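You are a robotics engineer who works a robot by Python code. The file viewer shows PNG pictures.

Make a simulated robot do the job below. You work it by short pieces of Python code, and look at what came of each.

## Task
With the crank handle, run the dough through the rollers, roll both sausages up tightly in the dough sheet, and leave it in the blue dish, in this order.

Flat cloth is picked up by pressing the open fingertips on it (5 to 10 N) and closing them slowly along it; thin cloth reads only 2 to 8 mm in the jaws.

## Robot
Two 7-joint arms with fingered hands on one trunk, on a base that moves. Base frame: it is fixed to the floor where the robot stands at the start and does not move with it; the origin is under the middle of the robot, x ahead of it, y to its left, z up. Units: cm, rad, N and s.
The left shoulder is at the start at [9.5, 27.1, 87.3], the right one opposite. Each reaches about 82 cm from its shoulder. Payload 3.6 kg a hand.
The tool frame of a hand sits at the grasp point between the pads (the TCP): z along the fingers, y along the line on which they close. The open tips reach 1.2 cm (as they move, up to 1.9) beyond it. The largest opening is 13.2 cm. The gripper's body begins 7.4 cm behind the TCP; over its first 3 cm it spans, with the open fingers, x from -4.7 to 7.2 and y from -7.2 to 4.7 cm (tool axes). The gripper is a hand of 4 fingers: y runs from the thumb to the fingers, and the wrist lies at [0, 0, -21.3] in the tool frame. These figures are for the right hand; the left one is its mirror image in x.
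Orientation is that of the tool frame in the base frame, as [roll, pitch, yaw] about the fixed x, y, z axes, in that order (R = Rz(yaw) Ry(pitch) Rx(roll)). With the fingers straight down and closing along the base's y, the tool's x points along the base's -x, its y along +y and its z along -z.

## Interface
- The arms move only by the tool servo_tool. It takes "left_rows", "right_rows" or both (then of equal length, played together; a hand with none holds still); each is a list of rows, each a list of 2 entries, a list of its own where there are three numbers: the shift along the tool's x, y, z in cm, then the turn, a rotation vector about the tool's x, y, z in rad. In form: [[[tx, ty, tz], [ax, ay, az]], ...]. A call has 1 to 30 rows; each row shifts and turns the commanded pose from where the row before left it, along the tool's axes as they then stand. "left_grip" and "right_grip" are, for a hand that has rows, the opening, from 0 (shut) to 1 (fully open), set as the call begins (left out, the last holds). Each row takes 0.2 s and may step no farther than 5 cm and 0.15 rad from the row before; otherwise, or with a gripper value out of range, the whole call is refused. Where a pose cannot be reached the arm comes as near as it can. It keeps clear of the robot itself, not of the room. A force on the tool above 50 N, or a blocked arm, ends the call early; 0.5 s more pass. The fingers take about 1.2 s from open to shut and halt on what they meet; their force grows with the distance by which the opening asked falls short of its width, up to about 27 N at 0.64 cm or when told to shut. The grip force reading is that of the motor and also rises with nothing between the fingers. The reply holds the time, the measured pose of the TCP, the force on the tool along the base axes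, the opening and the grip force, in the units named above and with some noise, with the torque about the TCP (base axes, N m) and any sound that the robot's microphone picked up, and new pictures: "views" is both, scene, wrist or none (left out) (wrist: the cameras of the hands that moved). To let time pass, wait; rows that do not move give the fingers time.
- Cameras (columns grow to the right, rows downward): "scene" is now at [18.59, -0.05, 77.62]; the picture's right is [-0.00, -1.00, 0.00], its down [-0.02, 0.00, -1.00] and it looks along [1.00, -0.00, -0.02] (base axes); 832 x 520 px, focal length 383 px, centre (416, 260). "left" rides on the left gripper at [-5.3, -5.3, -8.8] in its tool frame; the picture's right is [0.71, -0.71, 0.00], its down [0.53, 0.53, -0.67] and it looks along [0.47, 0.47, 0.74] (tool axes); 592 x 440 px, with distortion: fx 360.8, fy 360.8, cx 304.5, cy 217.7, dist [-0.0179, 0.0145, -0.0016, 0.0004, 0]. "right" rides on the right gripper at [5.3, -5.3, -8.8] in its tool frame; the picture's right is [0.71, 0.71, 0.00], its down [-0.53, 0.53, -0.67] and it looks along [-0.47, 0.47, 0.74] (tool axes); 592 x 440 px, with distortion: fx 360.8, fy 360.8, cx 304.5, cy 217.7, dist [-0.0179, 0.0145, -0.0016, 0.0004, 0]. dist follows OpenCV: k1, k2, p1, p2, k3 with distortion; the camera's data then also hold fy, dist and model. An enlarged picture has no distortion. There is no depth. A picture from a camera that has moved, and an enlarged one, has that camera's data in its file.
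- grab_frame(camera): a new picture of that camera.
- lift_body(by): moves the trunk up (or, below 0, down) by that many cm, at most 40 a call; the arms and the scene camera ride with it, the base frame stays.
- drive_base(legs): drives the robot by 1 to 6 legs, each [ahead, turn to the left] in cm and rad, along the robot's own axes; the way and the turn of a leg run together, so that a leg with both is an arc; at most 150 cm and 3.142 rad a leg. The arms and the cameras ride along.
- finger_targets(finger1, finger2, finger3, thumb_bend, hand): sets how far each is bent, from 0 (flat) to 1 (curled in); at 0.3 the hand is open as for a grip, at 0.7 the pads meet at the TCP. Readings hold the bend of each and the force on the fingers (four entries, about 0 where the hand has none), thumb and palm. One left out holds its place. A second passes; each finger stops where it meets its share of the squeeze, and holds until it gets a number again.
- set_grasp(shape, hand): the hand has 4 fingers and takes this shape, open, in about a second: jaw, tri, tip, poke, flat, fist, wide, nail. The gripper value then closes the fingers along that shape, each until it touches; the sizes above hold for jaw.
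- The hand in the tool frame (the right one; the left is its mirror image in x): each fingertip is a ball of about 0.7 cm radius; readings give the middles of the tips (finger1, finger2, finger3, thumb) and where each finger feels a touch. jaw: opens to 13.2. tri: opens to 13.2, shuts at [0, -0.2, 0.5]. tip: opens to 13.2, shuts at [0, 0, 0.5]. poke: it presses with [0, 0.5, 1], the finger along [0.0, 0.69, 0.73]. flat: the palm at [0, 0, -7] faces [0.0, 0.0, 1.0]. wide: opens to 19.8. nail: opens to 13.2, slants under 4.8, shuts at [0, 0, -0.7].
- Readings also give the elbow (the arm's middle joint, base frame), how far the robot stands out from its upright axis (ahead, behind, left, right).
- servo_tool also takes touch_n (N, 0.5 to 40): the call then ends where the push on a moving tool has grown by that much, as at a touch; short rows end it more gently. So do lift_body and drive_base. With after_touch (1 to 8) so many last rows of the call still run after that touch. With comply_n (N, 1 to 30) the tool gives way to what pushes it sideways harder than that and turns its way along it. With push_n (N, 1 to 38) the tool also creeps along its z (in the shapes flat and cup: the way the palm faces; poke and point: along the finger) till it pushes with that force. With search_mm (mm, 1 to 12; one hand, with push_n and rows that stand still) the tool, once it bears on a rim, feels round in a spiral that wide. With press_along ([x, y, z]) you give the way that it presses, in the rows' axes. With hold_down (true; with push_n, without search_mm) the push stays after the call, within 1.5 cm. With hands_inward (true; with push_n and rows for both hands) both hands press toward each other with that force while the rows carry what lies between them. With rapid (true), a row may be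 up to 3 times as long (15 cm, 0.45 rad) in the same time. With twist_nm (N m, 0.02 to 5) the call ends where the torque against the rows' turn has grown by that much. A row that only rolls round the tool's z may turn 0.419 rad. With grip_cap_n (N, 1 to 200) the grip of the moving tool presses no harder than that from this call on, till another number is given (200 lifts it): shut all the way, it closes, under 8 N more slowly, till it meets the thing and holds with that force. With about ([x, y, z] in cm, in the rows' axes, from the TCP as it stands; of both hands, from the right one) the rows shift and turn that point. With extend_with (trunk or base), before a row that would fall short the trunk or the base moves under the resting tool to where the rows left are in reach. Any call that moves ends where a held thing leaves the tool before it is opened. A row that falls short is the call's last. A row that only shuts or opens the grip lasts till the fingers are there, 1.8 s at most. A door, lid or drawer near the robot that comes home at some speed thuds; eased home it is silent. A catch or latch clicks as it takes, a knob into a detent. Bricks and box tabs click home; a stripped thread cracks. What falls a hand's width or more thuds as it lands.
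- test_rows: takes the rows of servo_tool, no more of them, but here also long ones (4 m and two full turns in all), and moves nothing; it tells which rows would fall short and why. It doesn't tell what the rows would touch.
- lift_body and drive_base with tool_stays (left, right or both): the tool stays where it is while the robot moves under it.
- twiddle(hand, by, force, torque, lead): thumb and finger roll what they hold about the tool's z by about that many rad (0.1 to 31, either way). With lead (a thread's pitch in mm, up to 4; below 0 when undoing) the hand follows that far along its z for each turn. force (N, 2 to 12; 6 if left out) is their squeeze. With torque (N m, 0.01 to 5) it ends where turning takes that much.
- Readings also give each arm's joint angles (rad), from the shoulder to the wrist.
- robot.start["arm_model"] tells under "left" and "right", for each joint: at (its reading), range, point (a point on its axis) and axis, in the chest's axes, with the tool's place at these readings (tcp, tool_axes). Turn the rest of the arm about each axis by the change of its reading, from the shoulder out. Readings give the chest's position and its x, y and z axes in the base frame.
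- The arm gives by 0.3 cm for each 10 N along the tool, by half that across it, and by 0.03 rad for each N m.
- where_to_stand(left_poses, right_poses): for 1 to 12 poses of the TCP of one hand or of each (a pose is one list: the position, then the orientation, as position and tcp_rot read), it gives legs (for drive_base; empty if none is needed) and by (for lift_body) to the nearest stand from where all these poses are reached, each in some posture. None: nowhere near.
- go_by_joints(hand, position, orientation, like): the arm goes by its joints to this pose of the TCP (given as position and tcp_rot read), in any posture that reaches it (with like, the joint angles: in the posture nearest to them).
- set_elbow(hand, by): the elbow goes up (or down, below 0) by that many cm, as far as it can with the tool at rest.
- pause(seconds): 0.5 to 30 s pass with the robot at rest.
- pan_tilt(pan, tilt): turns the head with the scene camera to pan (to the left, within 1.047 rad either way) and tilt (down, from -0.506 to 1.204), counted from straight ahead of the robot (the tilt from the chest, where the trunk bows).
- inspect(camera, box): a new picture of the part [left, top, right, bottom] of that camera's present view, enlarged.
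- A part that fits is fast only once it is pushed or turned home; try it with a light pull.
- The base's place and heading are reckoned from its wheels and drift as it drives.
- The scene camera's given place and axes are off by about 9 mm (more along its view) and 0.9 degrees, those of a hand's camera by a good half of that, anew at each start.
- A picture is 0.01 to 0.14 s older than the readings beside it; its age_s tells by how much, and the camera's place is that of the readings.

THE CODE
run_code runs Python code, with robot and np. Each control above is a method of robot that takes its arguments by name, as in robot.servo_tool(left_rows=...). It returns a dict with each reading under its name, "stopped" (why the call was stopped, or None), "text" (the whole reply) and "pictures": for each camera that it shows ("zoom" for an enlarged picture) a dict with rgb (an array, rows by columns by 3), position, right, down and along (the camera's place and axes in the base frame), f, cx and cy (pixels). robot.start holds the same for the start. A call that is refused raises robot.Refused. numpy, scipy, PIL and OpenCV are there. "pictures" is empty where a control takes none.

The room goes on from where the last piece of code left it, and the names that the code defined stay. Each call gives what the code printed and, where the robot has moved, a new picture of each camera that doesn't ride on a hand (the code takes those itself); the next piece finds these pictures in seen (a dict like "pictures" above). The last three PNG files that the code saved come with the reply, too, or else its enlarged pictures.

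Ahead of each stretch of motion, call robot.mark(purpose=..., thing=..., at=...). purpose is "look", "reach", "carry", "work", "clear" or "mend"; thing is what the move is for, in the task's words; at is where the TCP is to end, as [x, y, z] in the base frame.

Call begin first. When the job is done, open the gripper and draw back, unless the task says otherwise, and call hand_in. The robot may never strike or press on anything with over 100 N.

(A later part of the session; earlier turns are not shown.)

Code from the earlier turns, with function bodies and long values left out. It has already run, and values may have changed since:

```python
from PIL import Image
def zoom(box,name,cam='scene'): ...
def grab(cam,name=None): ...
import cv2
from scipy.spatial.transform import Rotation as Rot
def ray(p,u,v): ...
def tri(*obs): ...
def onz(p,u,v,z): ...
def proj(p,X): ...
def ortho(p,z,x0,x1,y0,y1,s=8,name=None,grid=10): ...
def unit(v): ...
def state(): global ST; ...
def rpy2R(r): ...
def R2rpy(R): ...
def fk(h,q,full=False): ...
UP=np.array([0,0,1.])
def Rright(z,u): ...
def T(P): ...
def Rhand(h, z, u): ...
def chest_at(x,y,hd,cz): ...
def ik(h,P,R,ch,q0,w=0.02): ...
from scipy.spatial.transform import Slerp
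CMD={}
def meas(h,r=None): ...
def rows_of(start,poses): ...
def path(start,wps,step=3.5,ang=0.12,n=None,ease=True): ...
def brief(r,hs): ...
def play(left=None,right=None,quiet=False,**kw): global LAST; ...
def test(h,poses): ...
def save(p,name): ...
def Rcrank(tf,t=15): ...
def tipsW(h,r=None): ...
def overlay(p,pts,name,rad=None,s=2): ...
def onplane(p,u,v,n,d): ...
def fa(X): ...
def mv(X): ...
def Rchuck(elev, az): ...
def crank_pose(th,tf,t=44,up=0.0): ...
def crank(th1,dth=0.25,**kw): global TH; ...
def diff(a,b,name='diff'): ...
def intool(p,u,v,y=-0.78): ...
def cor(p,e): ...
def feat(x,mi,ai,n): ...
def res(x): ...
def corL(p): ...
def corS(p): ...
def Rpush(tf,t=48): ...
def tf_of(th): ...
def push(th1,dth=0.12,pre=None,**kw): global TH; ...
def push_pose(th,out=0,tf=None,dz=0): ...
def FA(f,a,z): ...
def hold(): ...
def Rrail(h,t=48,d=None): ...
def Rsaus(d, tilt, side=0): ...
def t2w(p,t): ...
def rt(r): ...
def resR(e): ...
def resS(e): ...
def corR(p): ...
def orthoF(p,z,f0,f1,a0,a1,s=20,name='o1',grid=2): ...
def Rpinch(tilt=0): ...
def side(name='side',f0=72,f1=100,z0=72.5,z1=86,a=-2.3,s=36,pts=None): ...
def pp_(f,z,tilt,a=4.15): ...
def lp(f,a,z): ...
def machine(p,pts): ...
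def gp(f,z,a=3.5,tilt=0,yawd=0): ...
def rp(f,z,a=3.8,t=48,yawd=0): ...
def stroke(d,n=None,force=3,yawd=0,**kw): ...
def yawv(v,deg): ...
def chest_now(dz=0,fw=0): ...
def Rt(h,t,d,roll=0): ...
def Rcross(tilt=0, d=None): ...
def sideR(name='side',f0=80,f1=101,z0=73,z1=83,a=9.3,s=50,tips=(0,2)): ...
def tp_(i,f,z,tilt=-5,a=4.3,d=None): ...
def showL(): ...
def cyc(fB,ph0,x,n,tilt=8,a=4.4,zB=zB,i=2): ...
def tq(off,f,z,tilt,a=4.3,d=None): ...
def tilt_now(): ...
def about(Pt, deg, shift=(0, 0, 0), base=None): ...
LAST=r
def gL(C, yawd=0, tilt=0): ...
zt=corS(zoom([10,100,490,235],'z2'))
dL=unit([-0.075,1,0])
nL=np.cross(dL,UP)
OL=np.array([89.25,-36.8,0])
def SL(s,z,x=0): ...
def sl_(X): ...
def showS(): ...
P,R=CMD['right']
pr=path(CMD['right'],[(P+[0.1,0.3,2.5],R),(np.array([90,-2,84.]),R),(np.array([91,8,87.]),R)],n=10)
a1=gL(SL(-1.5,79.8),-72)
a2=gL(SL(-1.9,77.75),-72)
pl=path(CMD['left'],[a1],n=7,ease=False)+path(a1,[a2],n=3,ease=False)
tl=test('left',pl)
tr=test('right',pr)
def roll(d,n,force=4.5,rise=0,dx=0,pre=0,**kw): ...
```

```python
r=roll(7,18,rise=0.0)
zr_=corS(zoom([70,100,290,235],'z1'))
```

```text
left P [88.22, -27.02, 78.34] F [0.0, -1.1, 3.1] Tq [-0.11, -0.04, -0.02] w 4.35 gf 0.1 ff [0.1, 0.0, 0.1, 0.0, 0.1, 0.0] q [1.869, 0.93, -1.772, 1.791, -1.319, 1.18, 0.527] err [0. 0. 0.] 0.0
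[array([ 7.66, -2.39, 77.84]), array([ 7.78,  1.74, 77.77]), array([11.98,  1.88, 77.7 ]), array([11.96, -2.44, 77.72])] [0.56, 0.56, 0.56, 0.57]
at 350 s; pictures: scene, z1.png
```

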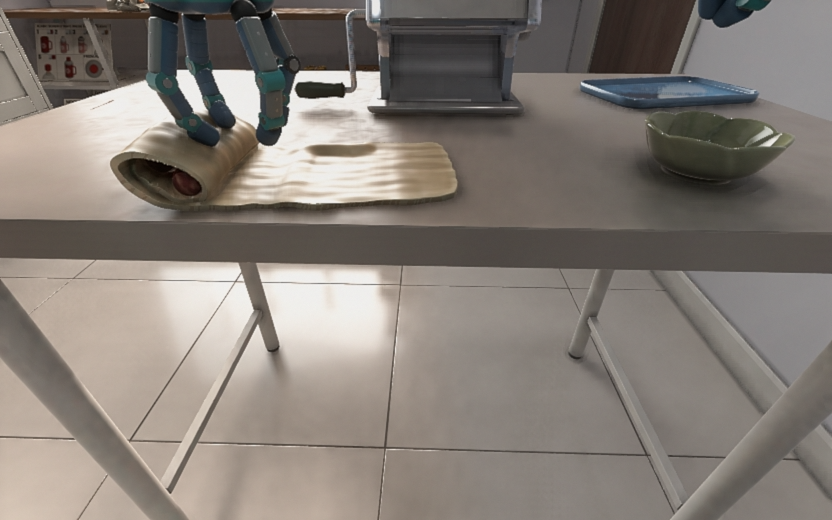

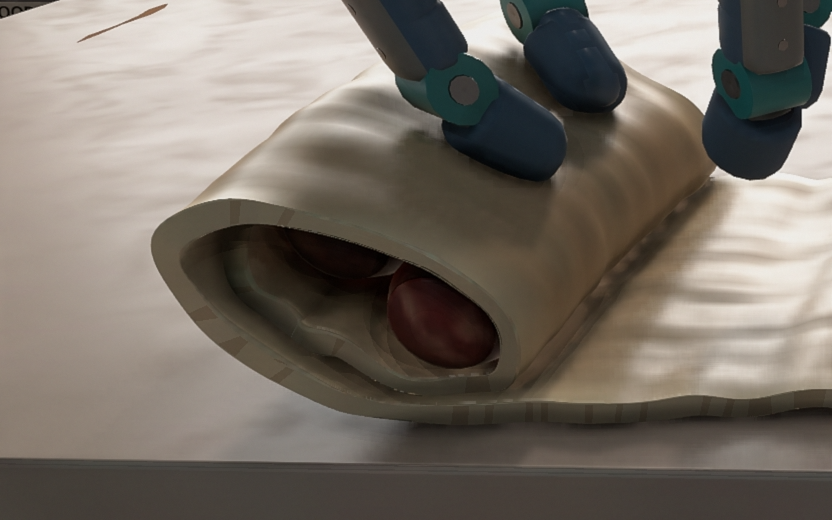

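```python
P,R=CMD['left']
a1=gL(SL(2.4,80.2),-72)
pl=path(CMD['left'],[(P+[0,0.2,1.3],R),gL(SL(8,80.5),-72),a1],n=7)
robot.mark(purpose='reach',thing='roll',at=[float(v) for v in a1[0]])
r=play(left=pl);showS()
def sideS(name='z1',s0=-2,s1=14,z0=73,z1=82,x=6.3,sc=60):
    p0=corS(grab('scene'))
    uv=np.array([proj(p0,SL(s,z,x)) for s in(s0,s1) for z in(z0,z1)])
    box=[int(max(0,uv[:,0].min())),int(max(0,uv[:,1].min())),int(min(831,uv[:,0].max())),int(min(519,uv[:,1].max()))]
    p=corS(robot.inspect(camera='scene',box=box)['pictures']['zoom'])
    H=int((z1-z0)*sc);W=int((s1-s0)*sc)
    zs=z1-(np.arange(H)+.5)/sc; ss=s0+(np.arange(W)+.5)/sc
    X=(OL+ss[None,:,None]*dL+x*nL+zs[:,None,None]*UP).reshape(-1,3)
    uv=proj(p,X)
    im=cv2.remap(np.ascontiguousarray(p['rgb']),uv[0].reshape(H,W).astype('f4'),uv[1].reshape(H,W).astype('f4'),cv2.INTER_CUBIC)
    im=(255*(im/255.)**0.7).astype('u1')
    for z in np.arange(np.ceil(z0),z1,1):
        r_=int((z1-z)*sc);cv2.putText(im,'%g'%z,(2,r_+4),0,0.4,(0,0,255),1)
        for f in np.arange(np.ceil(s0)+1,s1,1): cv2.circle(im,(int((f-s0)*sc),r_),1,(0,0,255) if f%2==0 else (90,90,0),-1)
    for f in np.arange(np.ceil(s0/2)*2,s1,2): cv2.putText(im,'%g'%f,(int((f-s0)*sc)-8,H-4),0,0.45,(0,0,255),1)
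    Image.fromarray(im).save(name+'.png');return p
def topL(name='o1',z=76.5,s0=-2,s1=14,sc=45):
    p=corL(grab('left'))
    H=int(18*sc);W=int((s1-s0)*sc)
    xs=-9+(np.arange(H)+.5)/sc; ss=s0+(np.arange(W)+.5)/sc
    X=(OL+ss[None,:,None]*dL+xs[:,None,None]*nL+z*UP).reshape(-1,3)
    uv=proj(p,X)
    im=cv2.remap(np.ascontiguousarray(p['rgb']),uv[0].reshape(H,W).astype('f4'),uv[1].reshape(H,W).astype('f4'),cv2.INTER_CUBIC)
    for x in np.arange(-8,9,1):
        r_=int((x+9)*sc);cv2.putText(im,'%g'%x,(2,r_+4),0,0.4,(0,0,255),1)
        for f in np.arange(np.ceil(s0)+1,s1,1): cv2.circle(im,(int((f-s0)*sc),r_),1,(0,0,255) if f%2==0 else (90,90,0),-1)
    for f in np.arange(np.ceil(s0/2)*2,s1,2): cv2.putText(im,'%g'%f,(int((f-s0)*sc)-8,H-4),0,0.45,(0,0,255),1)
    Image.fromarray(im).save(name+'.png');return p
sideS();topL()
```

```text
left P [89.11, -34.47, 80.58] F [0.4, -0.8, -0.7] Tq [-0.01, 0.05, 0.01] w 4.32 gf 0.1 ff [0.0, 0.1, 0.0, 0.0, 0.0, 0.0] q [1.868, 1.169, -1.766, 1.915, -1.323, 1.22, 0.417] err [ 0.04 -0.06 -0.12] 0.005
[array([ 0.35, -2.  , 80.03]), array([ 0.24,  2.2 , 80.02]), array([ 4.49,  2.21, 79.95]), array([ 4.46, -2.11, 79.98])] [0.56, 0.56, 0.56, 0.57]
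at 351 s; pictures: scene, z1.png, o1.png
```

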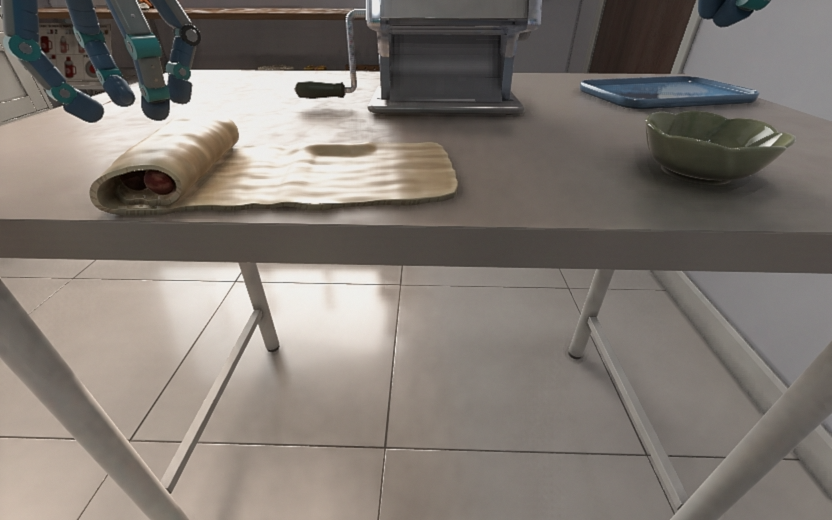

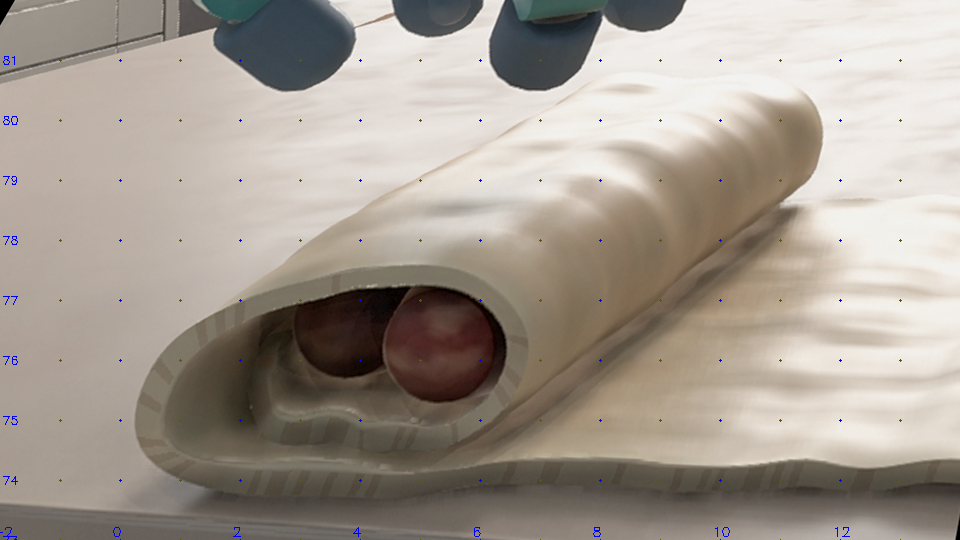

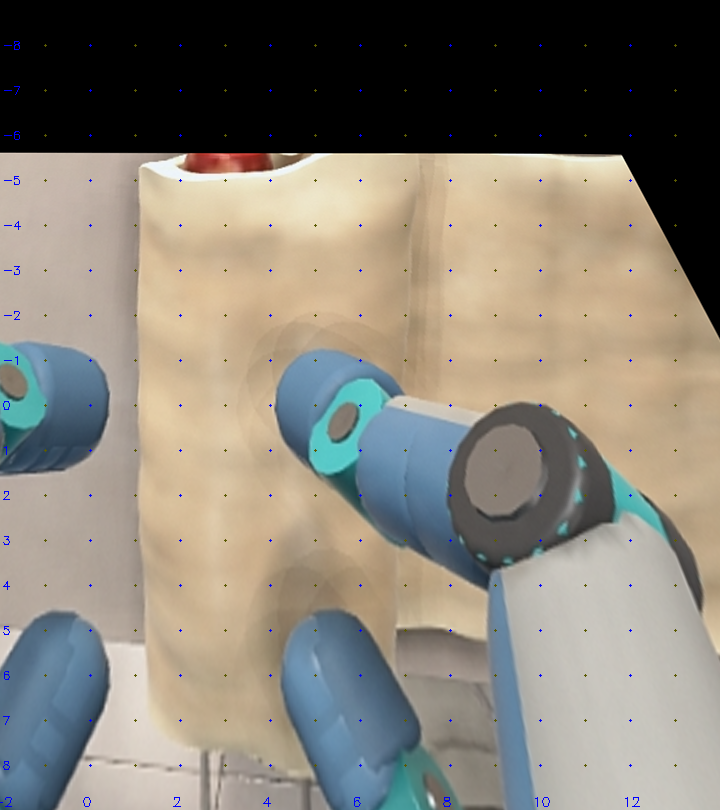

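```python
RHO=5.3
def gT(s,z,x=0,tilt=-22,yawd=-72):
    R=gL([0,0,0],yawd,tilt)[1]
    return SL(s,z,x)-R@np.array([-RHO/2,RHO/2,0.5]),R
def flip_pts(sB,zB,Rb,Reff,ths,c=2.2,ps0=-12,k=0.68):
    out=[]
    for th in ths:
        t=np.radians(th);p=np.radians(ps0+k*th)
        out.append((sB+Reff*t-c*np.cos(t)-Rb*np.cos(p),zB+c*np.sin(t)+Rb*np.sin(p)))
    return out
R_=gT(0,0)[1];print([np.round(sl_(OL+R_@np.array(t)),2) for t in ([-RHO,0,.5],[0,RHO,.5],[RHO,0,.5],[0,-RHO,.5])])
fp=flip_pts(5.3,75.95,2.6,1.6,np.linspace(0,100,15))
pl=path(CMD['left'],[gT(-0.6,78.3),gT(-0.3,75.6),gT(*fp[0])],n=8,ease=False)+[gT(*p) for p in fp[1:]]
t=test('left',pl);print(t[:200])
if t.startswith('every'):
    robot.mark(purpose='work',thing='roll',at=[float(v) for v in pl[-1][0]])
    r=play(left=pl,left_grip=0.7);showS()
    sideS(s0=0,s1=16,z1=83)
```

```text
[array([-3.29, -3.75, -1.87]), array([-3.29,  3.75, -1.87]), array([3.66, 3.75, 0.94]), array([ 3.66, -3.75,  0.94])]
every row is in reach
left fingertips at the last pose, as now bent (base frame): [[86.7, -28.3, 80.8], [90.9, -28.1, 80.7], [90.6, -24.1, 82.3], [86.4, -24.5, 82.3]]
left P [88.59, -26.6, 81.99] F [-0.1, 0.0, 0.4] Tq [-0.01, 0.01, 0.01] w 9.14 gf 0.0 ff [0.1, 0.0, 0.0, 0.1, 0.1, 0.1] q [1.796, 1.185, -1.674, 1.925, -1.197, 0.909, 0.354] err [ 0.11 -0.08 -0.15] 0.004
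[array([ 6.94, -3.72, 80.16]), array([ 6.87,  3.87, 80.11]), array([13.81,  3.84, 82.81]), array([13.94, -3.69, 82.91])] [0.42, 0.42, 0.42, 0.43]
at 357 s; pictures: scene, z1.png
```

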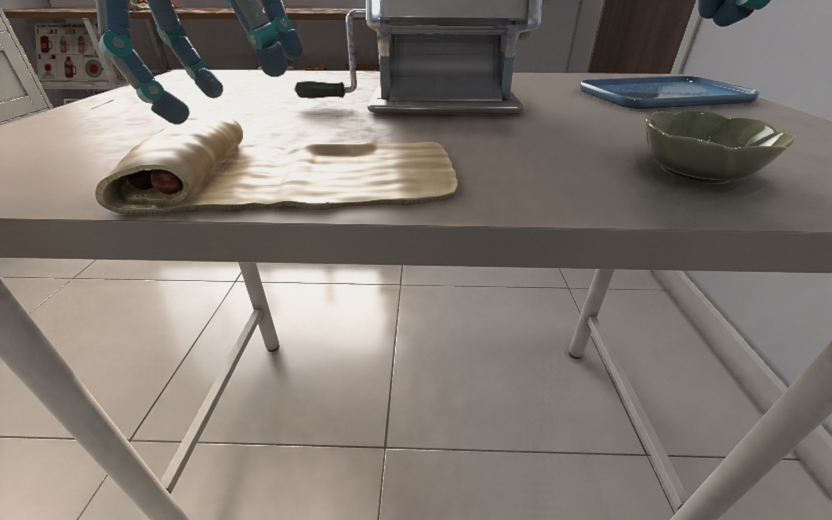

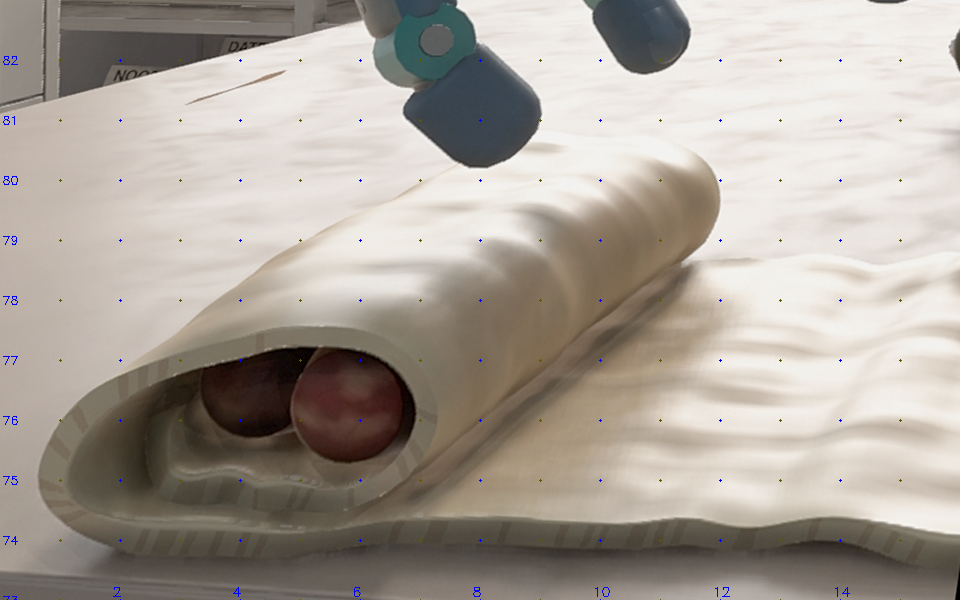

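```python
RHO=4.05
def gT(s,z,x=0,tilt=-27,yawd=-72):
    R=gL([0,0,0],yawd,tilt)[1]
    return SL(s,z,x)-R@np.array([-RHO/2,RHO/2,0.5]),R
pl=path(CMD['left'],[gT(3.0,80.0),gT(0.2,77.8),gT(0.25,75.55)],n=9)
t=test('left',pl);print(t[:60])
robot.mark(purpose='reach',thing='roll',at=[float(v) for v in pl[-1][0]])
r=play(left=pl,left_grip=0.507);showS()
r=roll(2.8,9,force=4,pre=2)
sideS(s0=0,s1=16,z1=83)
```

```text
every row is in reach
left fingertips at the last pose, as n
left P [89.28, -34.16, 77.26] F [-1.3, -0.5, 0.8] Tq [0.0, 0.01, 0.01] w 6.64 gf 0.0 ff [0.0, 0.0, 0.0, 0.1, 0.0, 0.0] q [1.585, 1.389, -1.66, 1.965, -1.168, 0.801, 0.079] err [ 0.22  0.07 -0.04] 0.004
[array([ 0.38, -2.55, 75.48]), array([ 0.46,  3.1 , 75.4 ]), array([ 5.39,  3.03, 78.07]), array([ 5.31, -2.59, 78.1 ])] [0.5, 0.5, 0.5, 0.5]
left P [89.15, -31.43, 76.84] F [-0.3, -1.3, 1.6] Tq [0.08, 0.03, 0.03] w 6.61 gf 0.1 ff [0.1, 0.0, 0.1, 0.0, 0.0, 0.1] q [1.6, 1.314, -1.662, 1.958, -1.213, 0.78, 0.169] err [0. 0. 0.] 0.0
[array([ 3.11, -2.48, 75.07]), array([ 3.18,  3.17, 74.97]), array([ 8.12,  3.1 , 77.65]), array([ 8.2 , -2.56, 77.69])] [0.49, 0.5, 0.5, 0.51]
at 362 s; pictures: scene, z1.png
```

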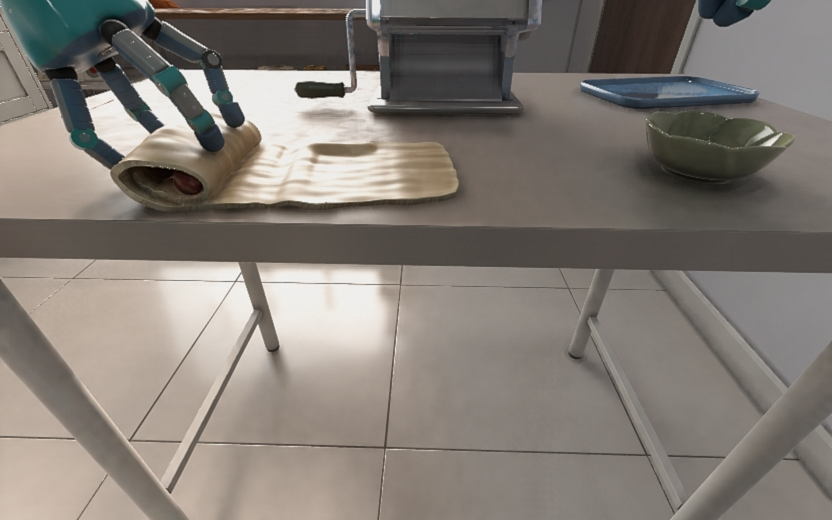

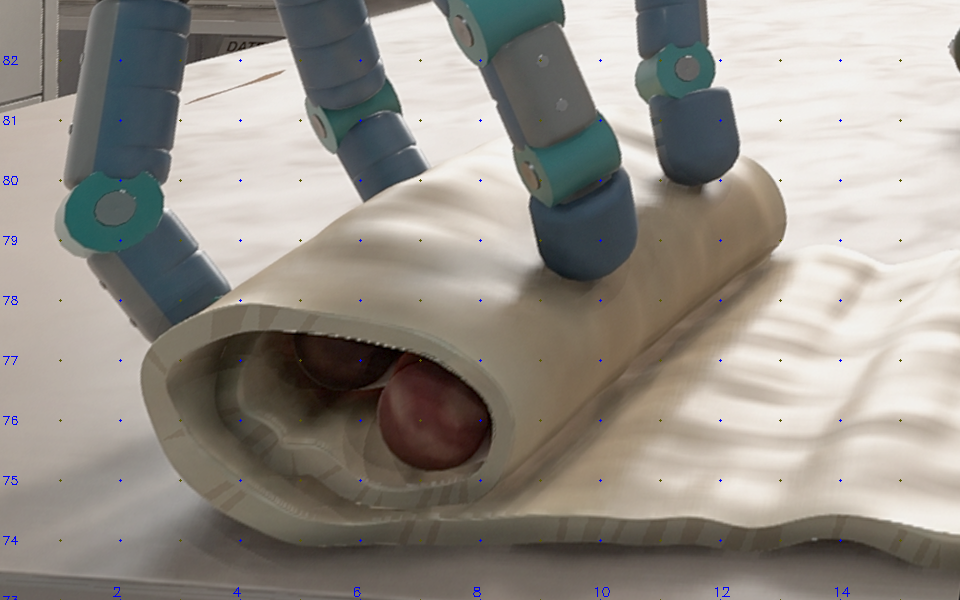

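```python
def flip2(sB,zB,th0,ps0,Rb,Reff,ths,zmin_after=None,c=2.2,k=0.7):
    out=[]
    for th in ths:
        t=np.radians(th);p=np.radians(ps0+k*(th-th0))
        s=sB+Reff*np.radians(th-th0)-c*np.cos(t)-Rb*np.cos(p);z=zB+c*np.sin(t)+Rb*np.sin(p)
        if zmin_after and th>120: z=max(z,zmin_after)
        out.append((s,z))
    return out
def rel_path(fp):
    P,R=CMD['left'];return [(P+(s-fp[0][0])*dL+(z-fp[0][1])*UP,R) for s,z in fp[1:]]
fp=flip2(6.9,75.9,26,-45,2.58,1.65,np.linspace(26,172,19),78.7)
print(np.round(fp,2)[::3])
pl=rel_path(fp)
robot.mark(purpose='work',thing='roll',at=[float(v) for v in pl[-1][0]])
r=play(left=pl);showS()
sideS(s0=4,s1=20,z1=83)
```

```text
[[ 3.1  75.04]
 [ 3.92 76.38]
 [ 5.19 77.53]
 [ 6.78 78.35]
 [ 8.54 78.75]
 [10.29 78.74]
 [11.89 78.7 ]]
left P [88.48, -22.65, 80.58] F [-1.1, 0.2, -1.1] Tq [0.02, 0.02, 0.02] w 6.74 gf 0.1 ff [0.0, 0.1, 0.0, 0.1, 0.0, 0.1] q [1.719, 1.103, -1.618, 1.899, -1.248, 0.826, 0.405] err [-0.01  0.02  0.08] 0.002
[array([11.91, -2.49, 78.81]), array([11.95,  3.11, 78.85]), array([16.93,  3.09, 81.39]), array([16.93, -2.57, 81.43])] [0.5, 0.5, 0.5, 0.49]
at 366 s; pictures: scene, z1.png
```

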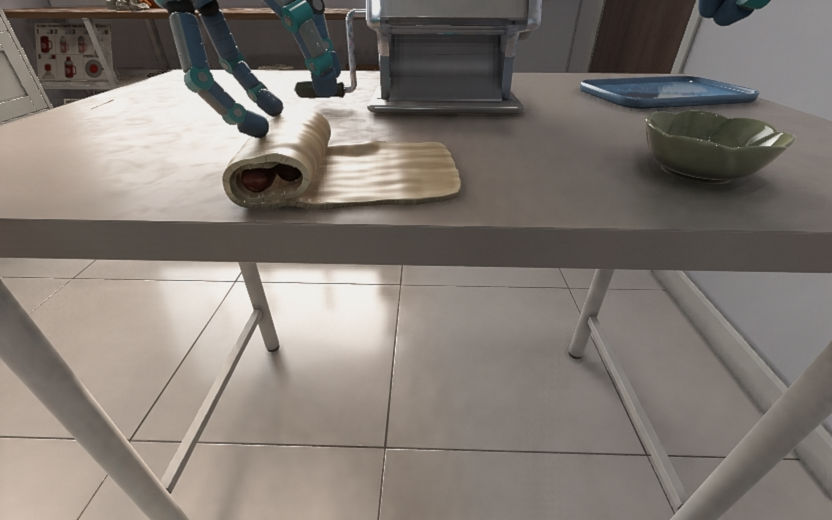

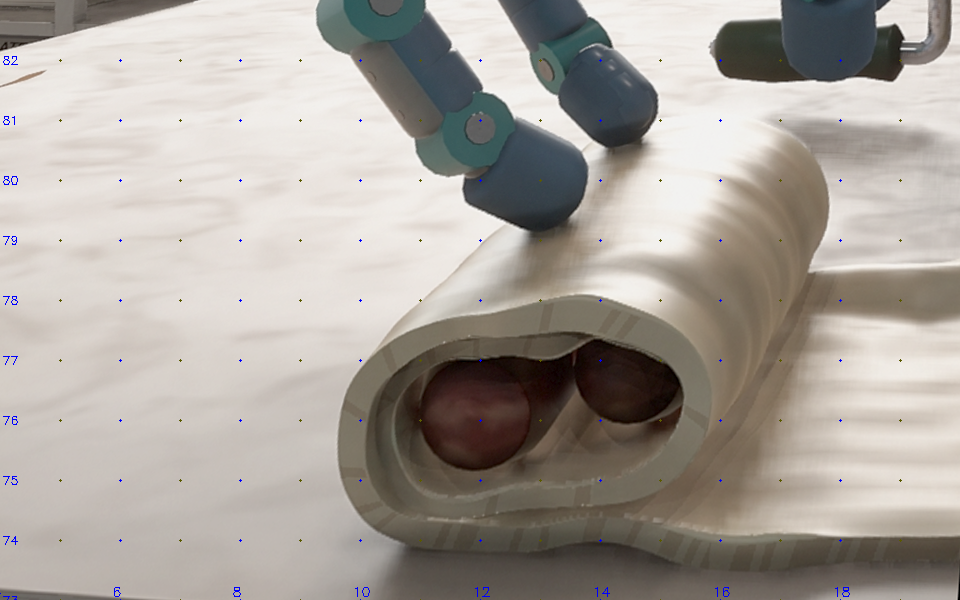

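```python
RHO=4.7
CMD['left']=meas('left')
def gT(s,z,x=-0.4,tilt=-28,yawd=-72):
    R=gL([0,0,0],yawd,tilt)[1]
    return SL(s,z,x)-R@np.array([-RHO/2,RHO/2,0.5]),R
pl=path(CMD['left'],[gT(10.0,79.3),gT(7.7,77.9),gT(7.7,75.75)],n=8)
robot.mark(purpose='reach',thing='roll',at=[float(v) for v in pl[-1][0]])
r=play(left=pl,left_grip=2*(RHO-0.7)/13.2);showS()
r=roll(3.2,10,force=4,pre=2)
sideS(s0=6,s1=22,z1=83)
```

```text
left P [87.91, -26.35, 77.75] F [-0.8, 0.2, 0.1] Tq [-0.02, 0.01, 0.03] w 7.9 gf 0.1 ff [0.0, 0.1, 0.1, 0.0, 0.0, 0.1] q [1.646, 1.183, -1.646, 1.902, -1.225, 0.777, 0.272] err [-0.16  0.11 -0.  ] 0.003
[array([ 7.9 , -3.73, 75.71]), array([ 7.82,  2.86, 75.68]), array([13.61,  2.57, 78.83]), array([13.59, -3.85, 78.89])] [0.46, 0.46, 0.46, 0.46]
left P [87.8, -23.29, 77.02] F [0.9, -0.9, -0.8] Tq [0.0, 0.03, 0.01] w 8.05 gf 0.0 ff [0.0, 0.1, 0.0, 0.1, 0.1, 0.0] q [1.655, 1.089, -1.651, 1.866, -1.267, 0.756, 0.351] err [0. 0. 0.] 0.0
[array([10.95, -3.6 , 74.97]), array([10.89,  2.99, 74.95]), array([16.84,  2.87, 78.12]), array([16.71, -3.79, 78.14])] [0.46, 0.45, 0.46, 0.45]
at 371 s; pictures: scene, z1.png
```

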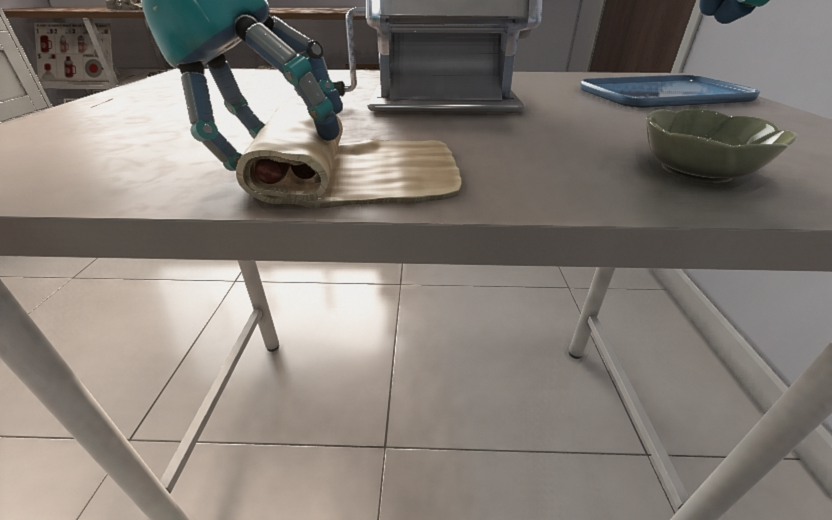

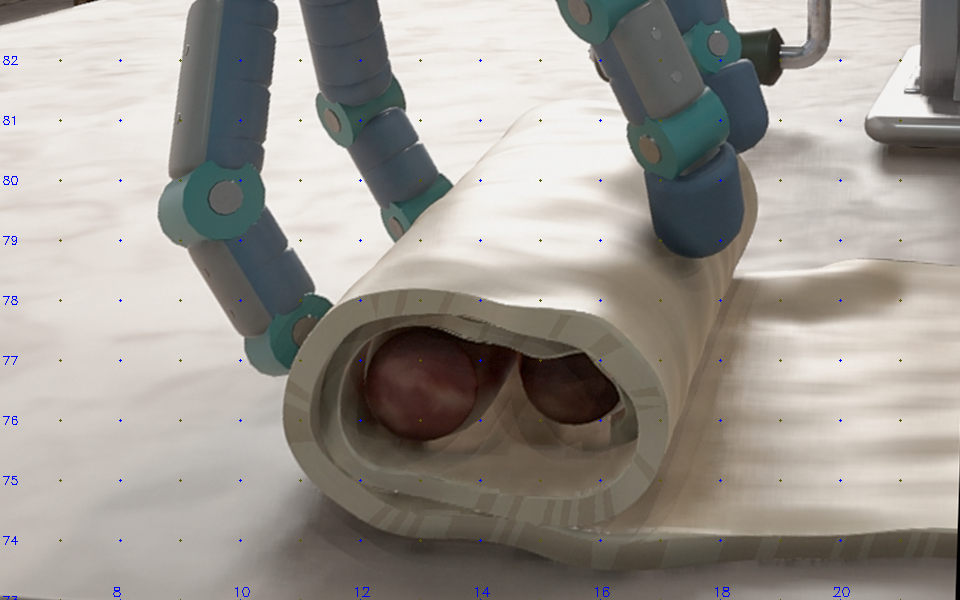

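```python
fp=flip2(15.1,75.87,18,-37,2.6,2.1,np.linspace(18,172,21),78.75,k=0.68)
print(np.round(fp,2)[::3])
pl=rel_path(fp)
robot.mark(purpose='work',thing='roll',at=[float(v) for v in pl[-1][0]])
r=play(left=pl);showS()
sideS(s0=14,s1=31,z1=83,x=6.0)
```

```text
[[10.93 74.99]
 [11.87 76.37]
 [13.25 77.6 ]
 [14.98 78.52]
 [16.91 79.06]
 [18.9  79.19]
 [20.79 78.93]]
left P [87.0, -12.37, 80.88] F [0.8, -1.3, 2.9] Tq [-0.08, -0.02, -0.04] w 8.09 gf 0.1 ff [0.0, 0.0, 0.1, 0.1, 0.0, 0.0] q [1.775, 0.801, -1.597, 1.684, -1.258, 0.824, 0.527] err [ 0.02 -0.06  0.1 ] 0.003
[array([21.89, -3.66, 78.96]), array([21.88,  2.9 , 78.92]), array([27.79,  2.9 , 81.97]), array([27.76, -3.76, 81.85])] [0.46, 0.46, 0.46, 0.46]
at 375 s; pictures: scene, z1.png
```

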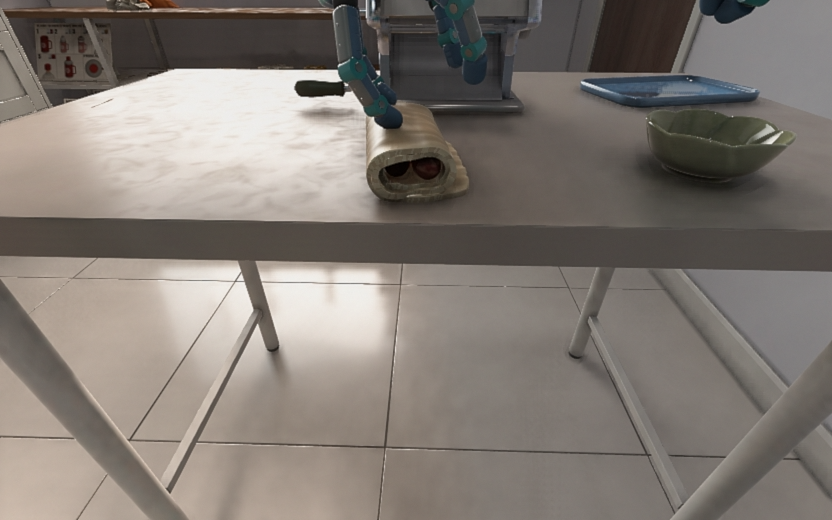

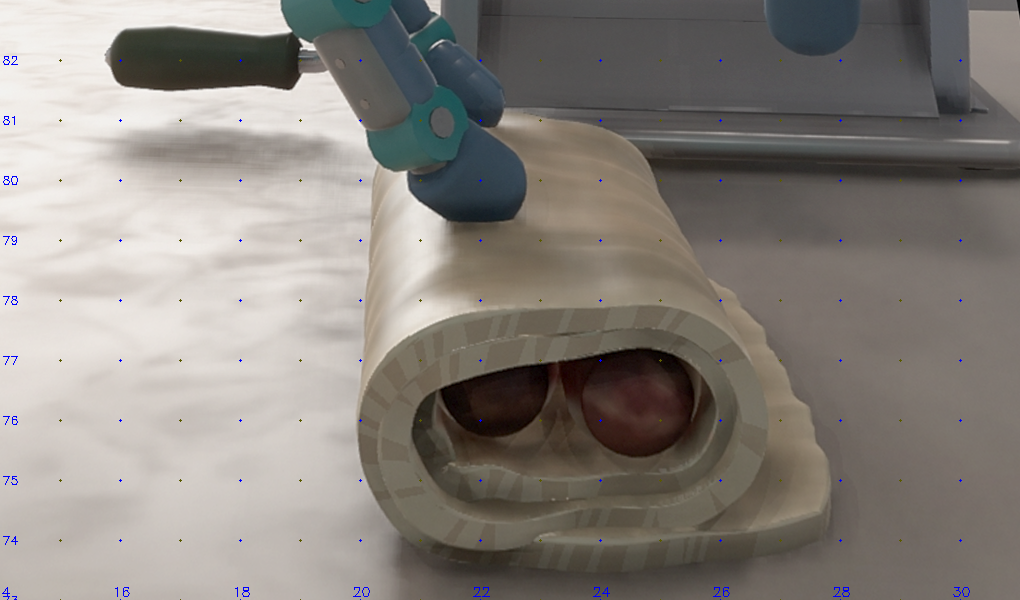

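```python
pL=corL(grab('left','L'));print(pL['position'])
pR=corR(grab('right','R'));print(pR['position'],pR['along'])
print(proj(pR,pL['position']),proj(pR,[74.3,-15.9,87.65]))
```

```text
[ 79.09 -16.77  89.1 ]
[98.23 13.59 91.64] [-0.71 -0.57 -0.4 ]
[413.36 364.46] [366.17 343.89]
at 375 s; pictures: L.png, R.png
```

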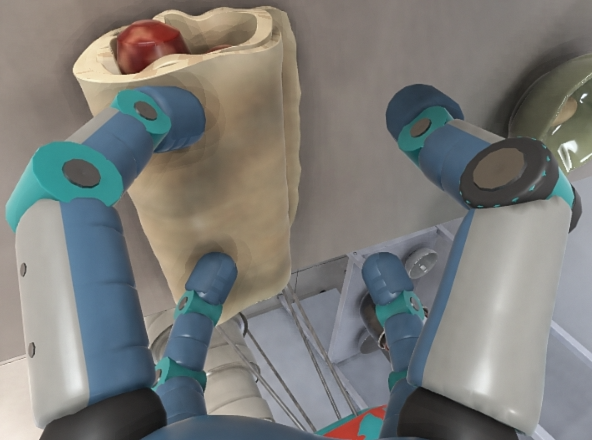

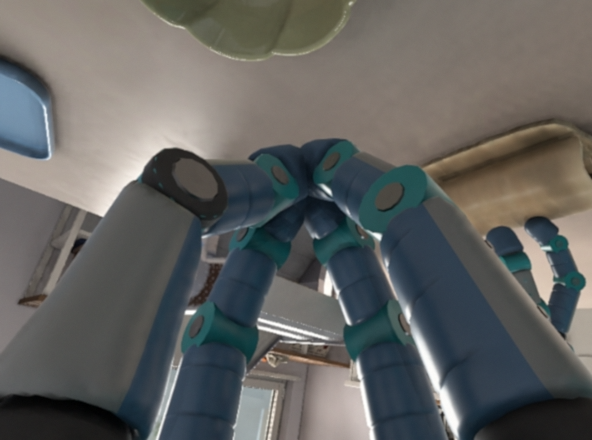

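```python
r=roll(5.6,16,force=4.5,dx=0.4,pre=1)
sideS(s0=17,s1=34,z1=83,x=6.0)
```

```text
left P [86.94, -6.71, 80.53] F [-1.5, -2.8, 3.5] Tq [-0.16, -0.03, -0.05] w 8.15 gf 0.1 ff [0.0, 0.0, 0.0, 0.0, 0.1, 0.0] q [1.798, 0.635, -1.59, 1.546, -1.267, 0.833, 0.576] err [0. 0. 0.] 0.0
[array([27.38, -3.35, 78.47]), array([27.37,  3.45, 78.44]), array([33.44,  3.25, 81.62]), array([33.4, -3.4, 81.5])] [0.46, 0.45, 0.46, 0.46]
at 379 s; pictures: scene, z1.png
```

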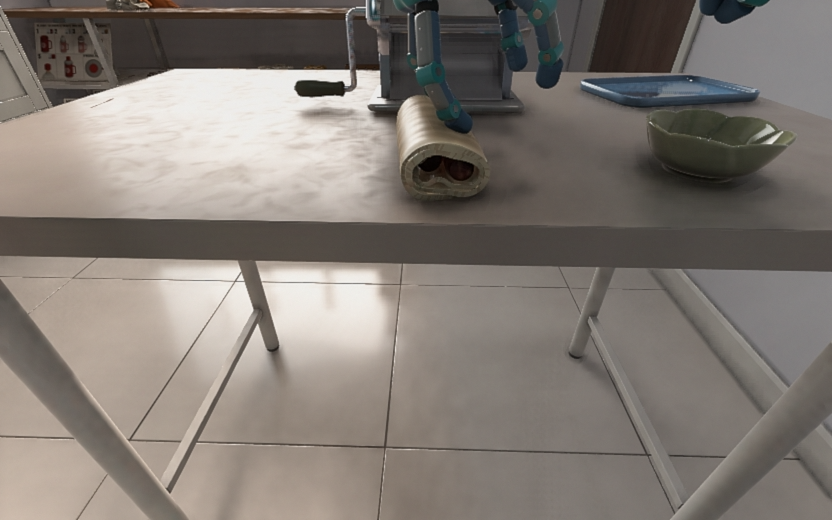

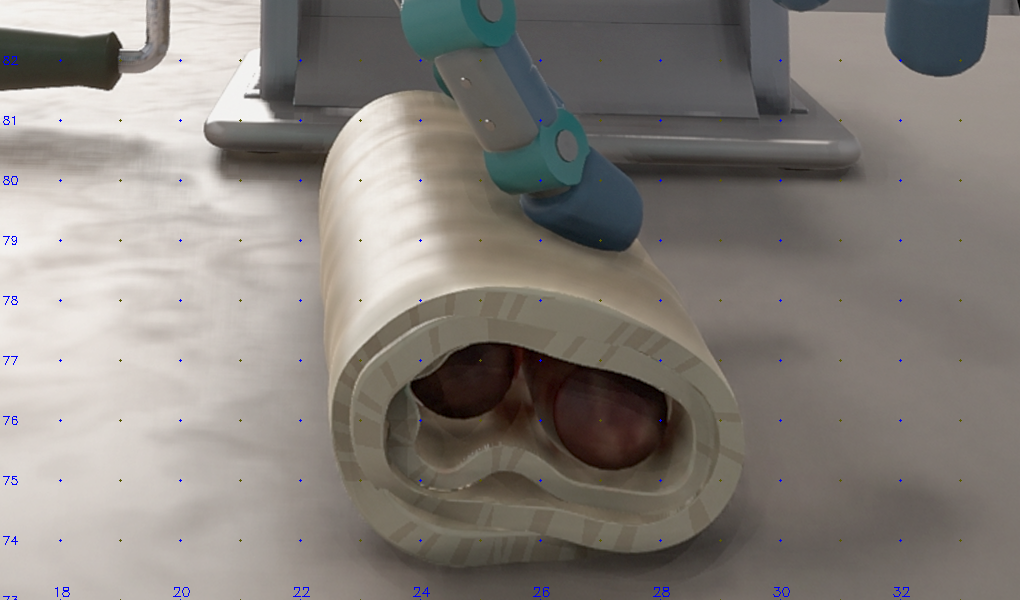

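```python
zd=corS(zoom([560,55,780,125],'z1'))
im=ortho(zd,75.3,46,72,8,42,s=25,name='o1',grid=2)
qR=np.array(LAST['right_joint angles']);print(qR, LAST['stands out'])
for ua in(4,184,94,-86):
    u=[np.cos(np.radians(ua)),np.sin(np.radians(ua)),0]
    q,e,m_=ik('right',[87.2,-11,76],Rhand('right',-UP,u),chest_now(),qR);print('grasp',ua,np.round(q,2),round(e,2),round(m_.min(),2))
    for dy_ in(93,-87):
        u2=yawv(u,dy_)
        for fw in(13,16):
            q2,e,m_=ik('right',[59.5,25,77],Rhand('right',-UP,u2),chest_now(0,fw),q);print('   dish',dy_,fw,np.round(q2,2),round(e,2),round(m_.min(),2))
```

```text
[ 2.34  1.12 -2.17  2.11  1.67 -0.67 -0.31] [60.5, 25.6, 39.6, 50.6]
grasp 4 [ 1.84  0.33 -1.65  1.22  1.85 -1.27  0.25] 0.0 0.73
   dish 93 13 [ 1.62  0.48 -1.55  0.19  1.84 -1.46 -2.54] 1.02 0.16
   dish 93 16 [ 1.6   0.69 -1.5   0.64  1.78 -1.45 -2.32] 0.0 0.56
   dish -87 13 [ 1.62  0.48 -1.54  0.2   1.83 -1.46  0.6 ] 1.03 0.16
   dish -87 16 [ 1.61  0.69 -1.55  0.64  1.83 -1.43  0.82] 0.0 0.57
grasp 184 [ 1.75  0.33 -1.5   1.22  1.71 -1.38 -2.87] 0.0 0.13
   dish 93 13 [ 1.67  0.47 -2.07  0.19 -0.78  1.41 -2.57] 1.03 0.16
   dish 93 16 [ 1.72  0.68 -1.92  0.64 -0.98  1.33 -2.37] 0.0 0.6
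   dish -87 13 [ 1.61  0.48 -1.43  0.2   1.72 -1.47 -2.54] 1.02 0.16
   dish -87 16 [ 1.59  0.69 -1.49  0.64  1.77 -1.45 -2.32] 0.0 0.55
grasp 94 [ 1.83  0.33 -1.64  1.22  1.83 -1.29 -1.32] 0.0 0.72
   dish 93 13 [ 1.84  0.89 -2.    1.36  1.57 -0.91 -3.  ] 10.39 0.0
   dish 93 16 [ 1.83  0.94 -1.97  1.45  1.57 -0.96 -3.  ] 9.28 0.0
   dish -87 13 [ 1.62  0.48 -1.52  0.19  1.81 -1.46 -0.97] 1.03 0.16
   dish -87 16 [ 1.61  0.69 -1.55  0.64  1.82 -1.44 -0.75] 0.0 0.57
grasp -86 [ 1.86  0.33 -1.68  1.22  1.88 -1.25  1.81] 0.0 0.73
   dish 93 13 [ 1.61  0.48 -1.39  0.19  1.69 -1.48 -0.97] 1.03 0.16
   dish 93 16 [ 1.61  0.69 -1.53  0.64  1.81 -1.44 -0.75] 0.0 0.57
   dish -87 13 [ 1.62  0.48 -1.6   0.2   1.9  -1.45  2.17] 1.02 0.16
   dish -87 16 [ 1.63  0.69 -1.6   0.64  1.87 -1.42  2.39] 0.0 0.59
at 379 s; pictures: z1.png, o1.png
```

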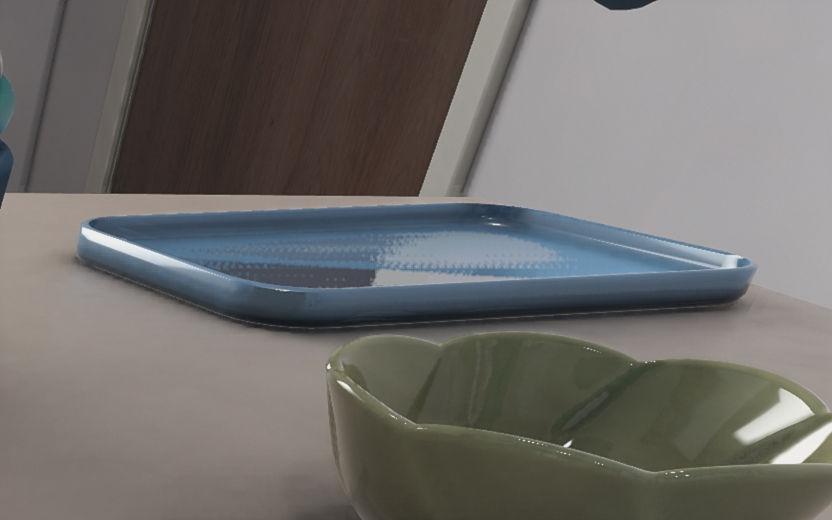

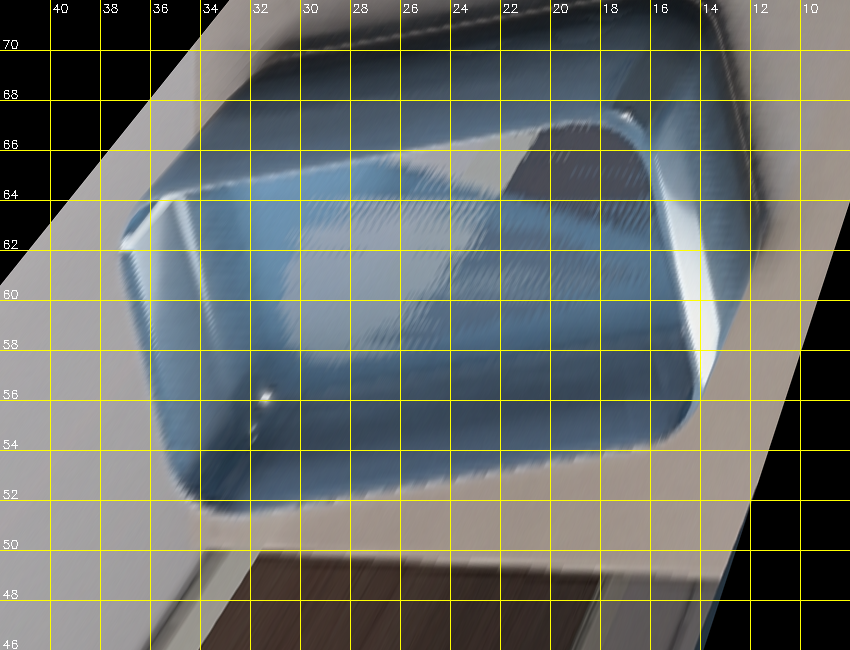

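```python
CMD['left']=meas('left');CMD['right']=meas('right')
P,R=CMD['left'];RL_=gL([0,0,0],-60,-10)[1]
pl=path(CMD['left'],[(P+[0.3,-0.3,2.8],R),(np.array([91,-19,85.5]),R),(np.array([98,-33,87.]),RL_),(np.array([102,-40,87.]),RL_)],n=14)
RgR=Rhand('right',-UP,nL)
CR=SL(25.8,82.0,-0.2)
pr=[CMD['right']]*3+path(CMD['right'],[(np.array([89.5,-1,86.]),Slerp([0,1],Rot.from_matrix([CMD['right'][1],RgR]))(0.6).as_matrix()),(CR+0.5*UP,RgR)],n=11)
print(CR,min(np.linalg.norm(a[0]-b[0]) for a,b in zip(pl,pr)))
print([round(float(np.linalg.norm(a[0]-b[0])),1) for a,b in zip(pl,pr)])
tl=test('left',pl);tr=test('right',pr);print(tl[:30],tr[:300])
```

```text
[ 87.12 -11.09  82.  ] 15.778117891964929
[15.8, 16.4, 18.3, 20.3, 22.6, 24.4, 25.8, 27.1, 28.3, 29.3, 30.2, 31.1, 31.9, 32.8]
every row is in reach
left fin right hand would fall short: row 13, 14 (row 13: the arm would meet the other arm; short by 0.8 cm and 0.017 rad; the last pose is in reach with the trunk moved by -15.0 cm; with extend_with the robot looks for a place from which the rows are in reach)
right fingertips at the last pose, as now bent
at 379 s; pictures: scene
```

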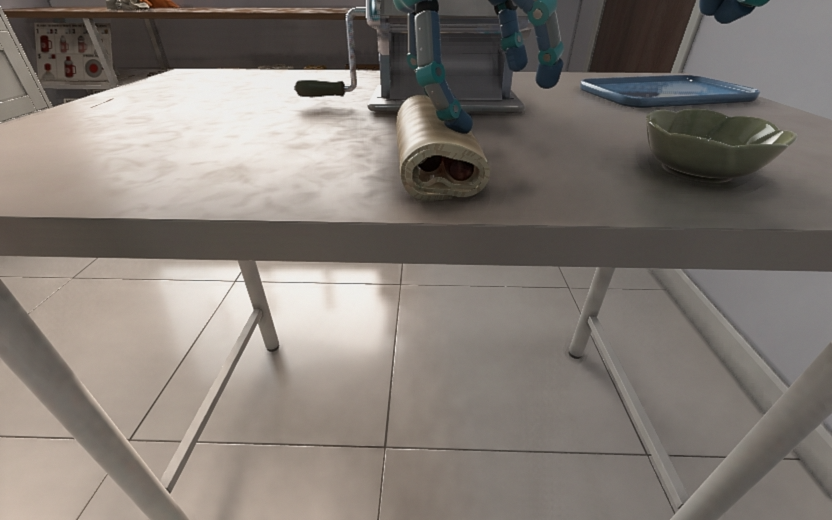

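```python
t=robot.test_rows(left_rows=rows_of(CMD['left'],pl),right_rows=rows_of(CMD['right'],pr))['text'];print(t[:400])
if t.startswith('every'):
    robot.mark(purpose='reach',thing='roll',at=[float(v) for v in SL(25.8,75.8,-0.2)])
    r=play(left=pl,right=pr,right_grip=1.0,grip_cap_n=8)
    print([np.round(sl_(t),2) for t in tipsW('right')])
    sideS(s0=17,s1=34,z1=83,x=6.0);pR=corR(grab('right','R'));grab('left','L');print(sl_(pR['position']))
```

```text
every row is in reach
left fingertips at the last pose, as now bent (base frame): [[99.7, -43.9, 85.5], [106.2, -42.2, 85.5], [104.2, -35.8, 86.7], [97.9, -37.6, 86.6]]
right fingertips at the last pose, as now bent (base frame): [[87.6, -11.4, 81.7], [86.9, -11.5, 81.7], [86.8, -10.8, 81.8], [87.5, -10.7, 82.0]]
left P [101.85, -39.94, 86.76] F [0.5, 0.2, -0.4] Tq [-0.02, -0.02, -0.03] w 8.12 gf 0.0 ff [0.0, 0.0, 0.1, 0.0, 0.0, 0.1] q [1.929, 1.742, -1.634, 2.454, -1.237, 1.22, 0.63] err [-0.15  0.06 -0.24] 0.008
right P [87.11, -11.1, 82.41] F [-0.5, -0.3, 0.2] Tq [0.01, -0.04, -0.02] w 13.01 gf 0.0 ff [0.0, 0.0, 0.0, 0.0, 0.0, 0.1] q [2.171, 0.319, -1.979, 1.222, 2.316, -1.148, 0.084] err [-0.01 -0.01 -0.09] 0.004
[array([20.71,  4.86, 81.89]), array([20.68, -5.39, 81.87]), array([30.84, -5.32, 81.98]), array([30.87,  4.96, 81.94])]
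[25.66  6.33 90.58]
at 383 s; pictures: scene, z1.png, R.png, L.png
```

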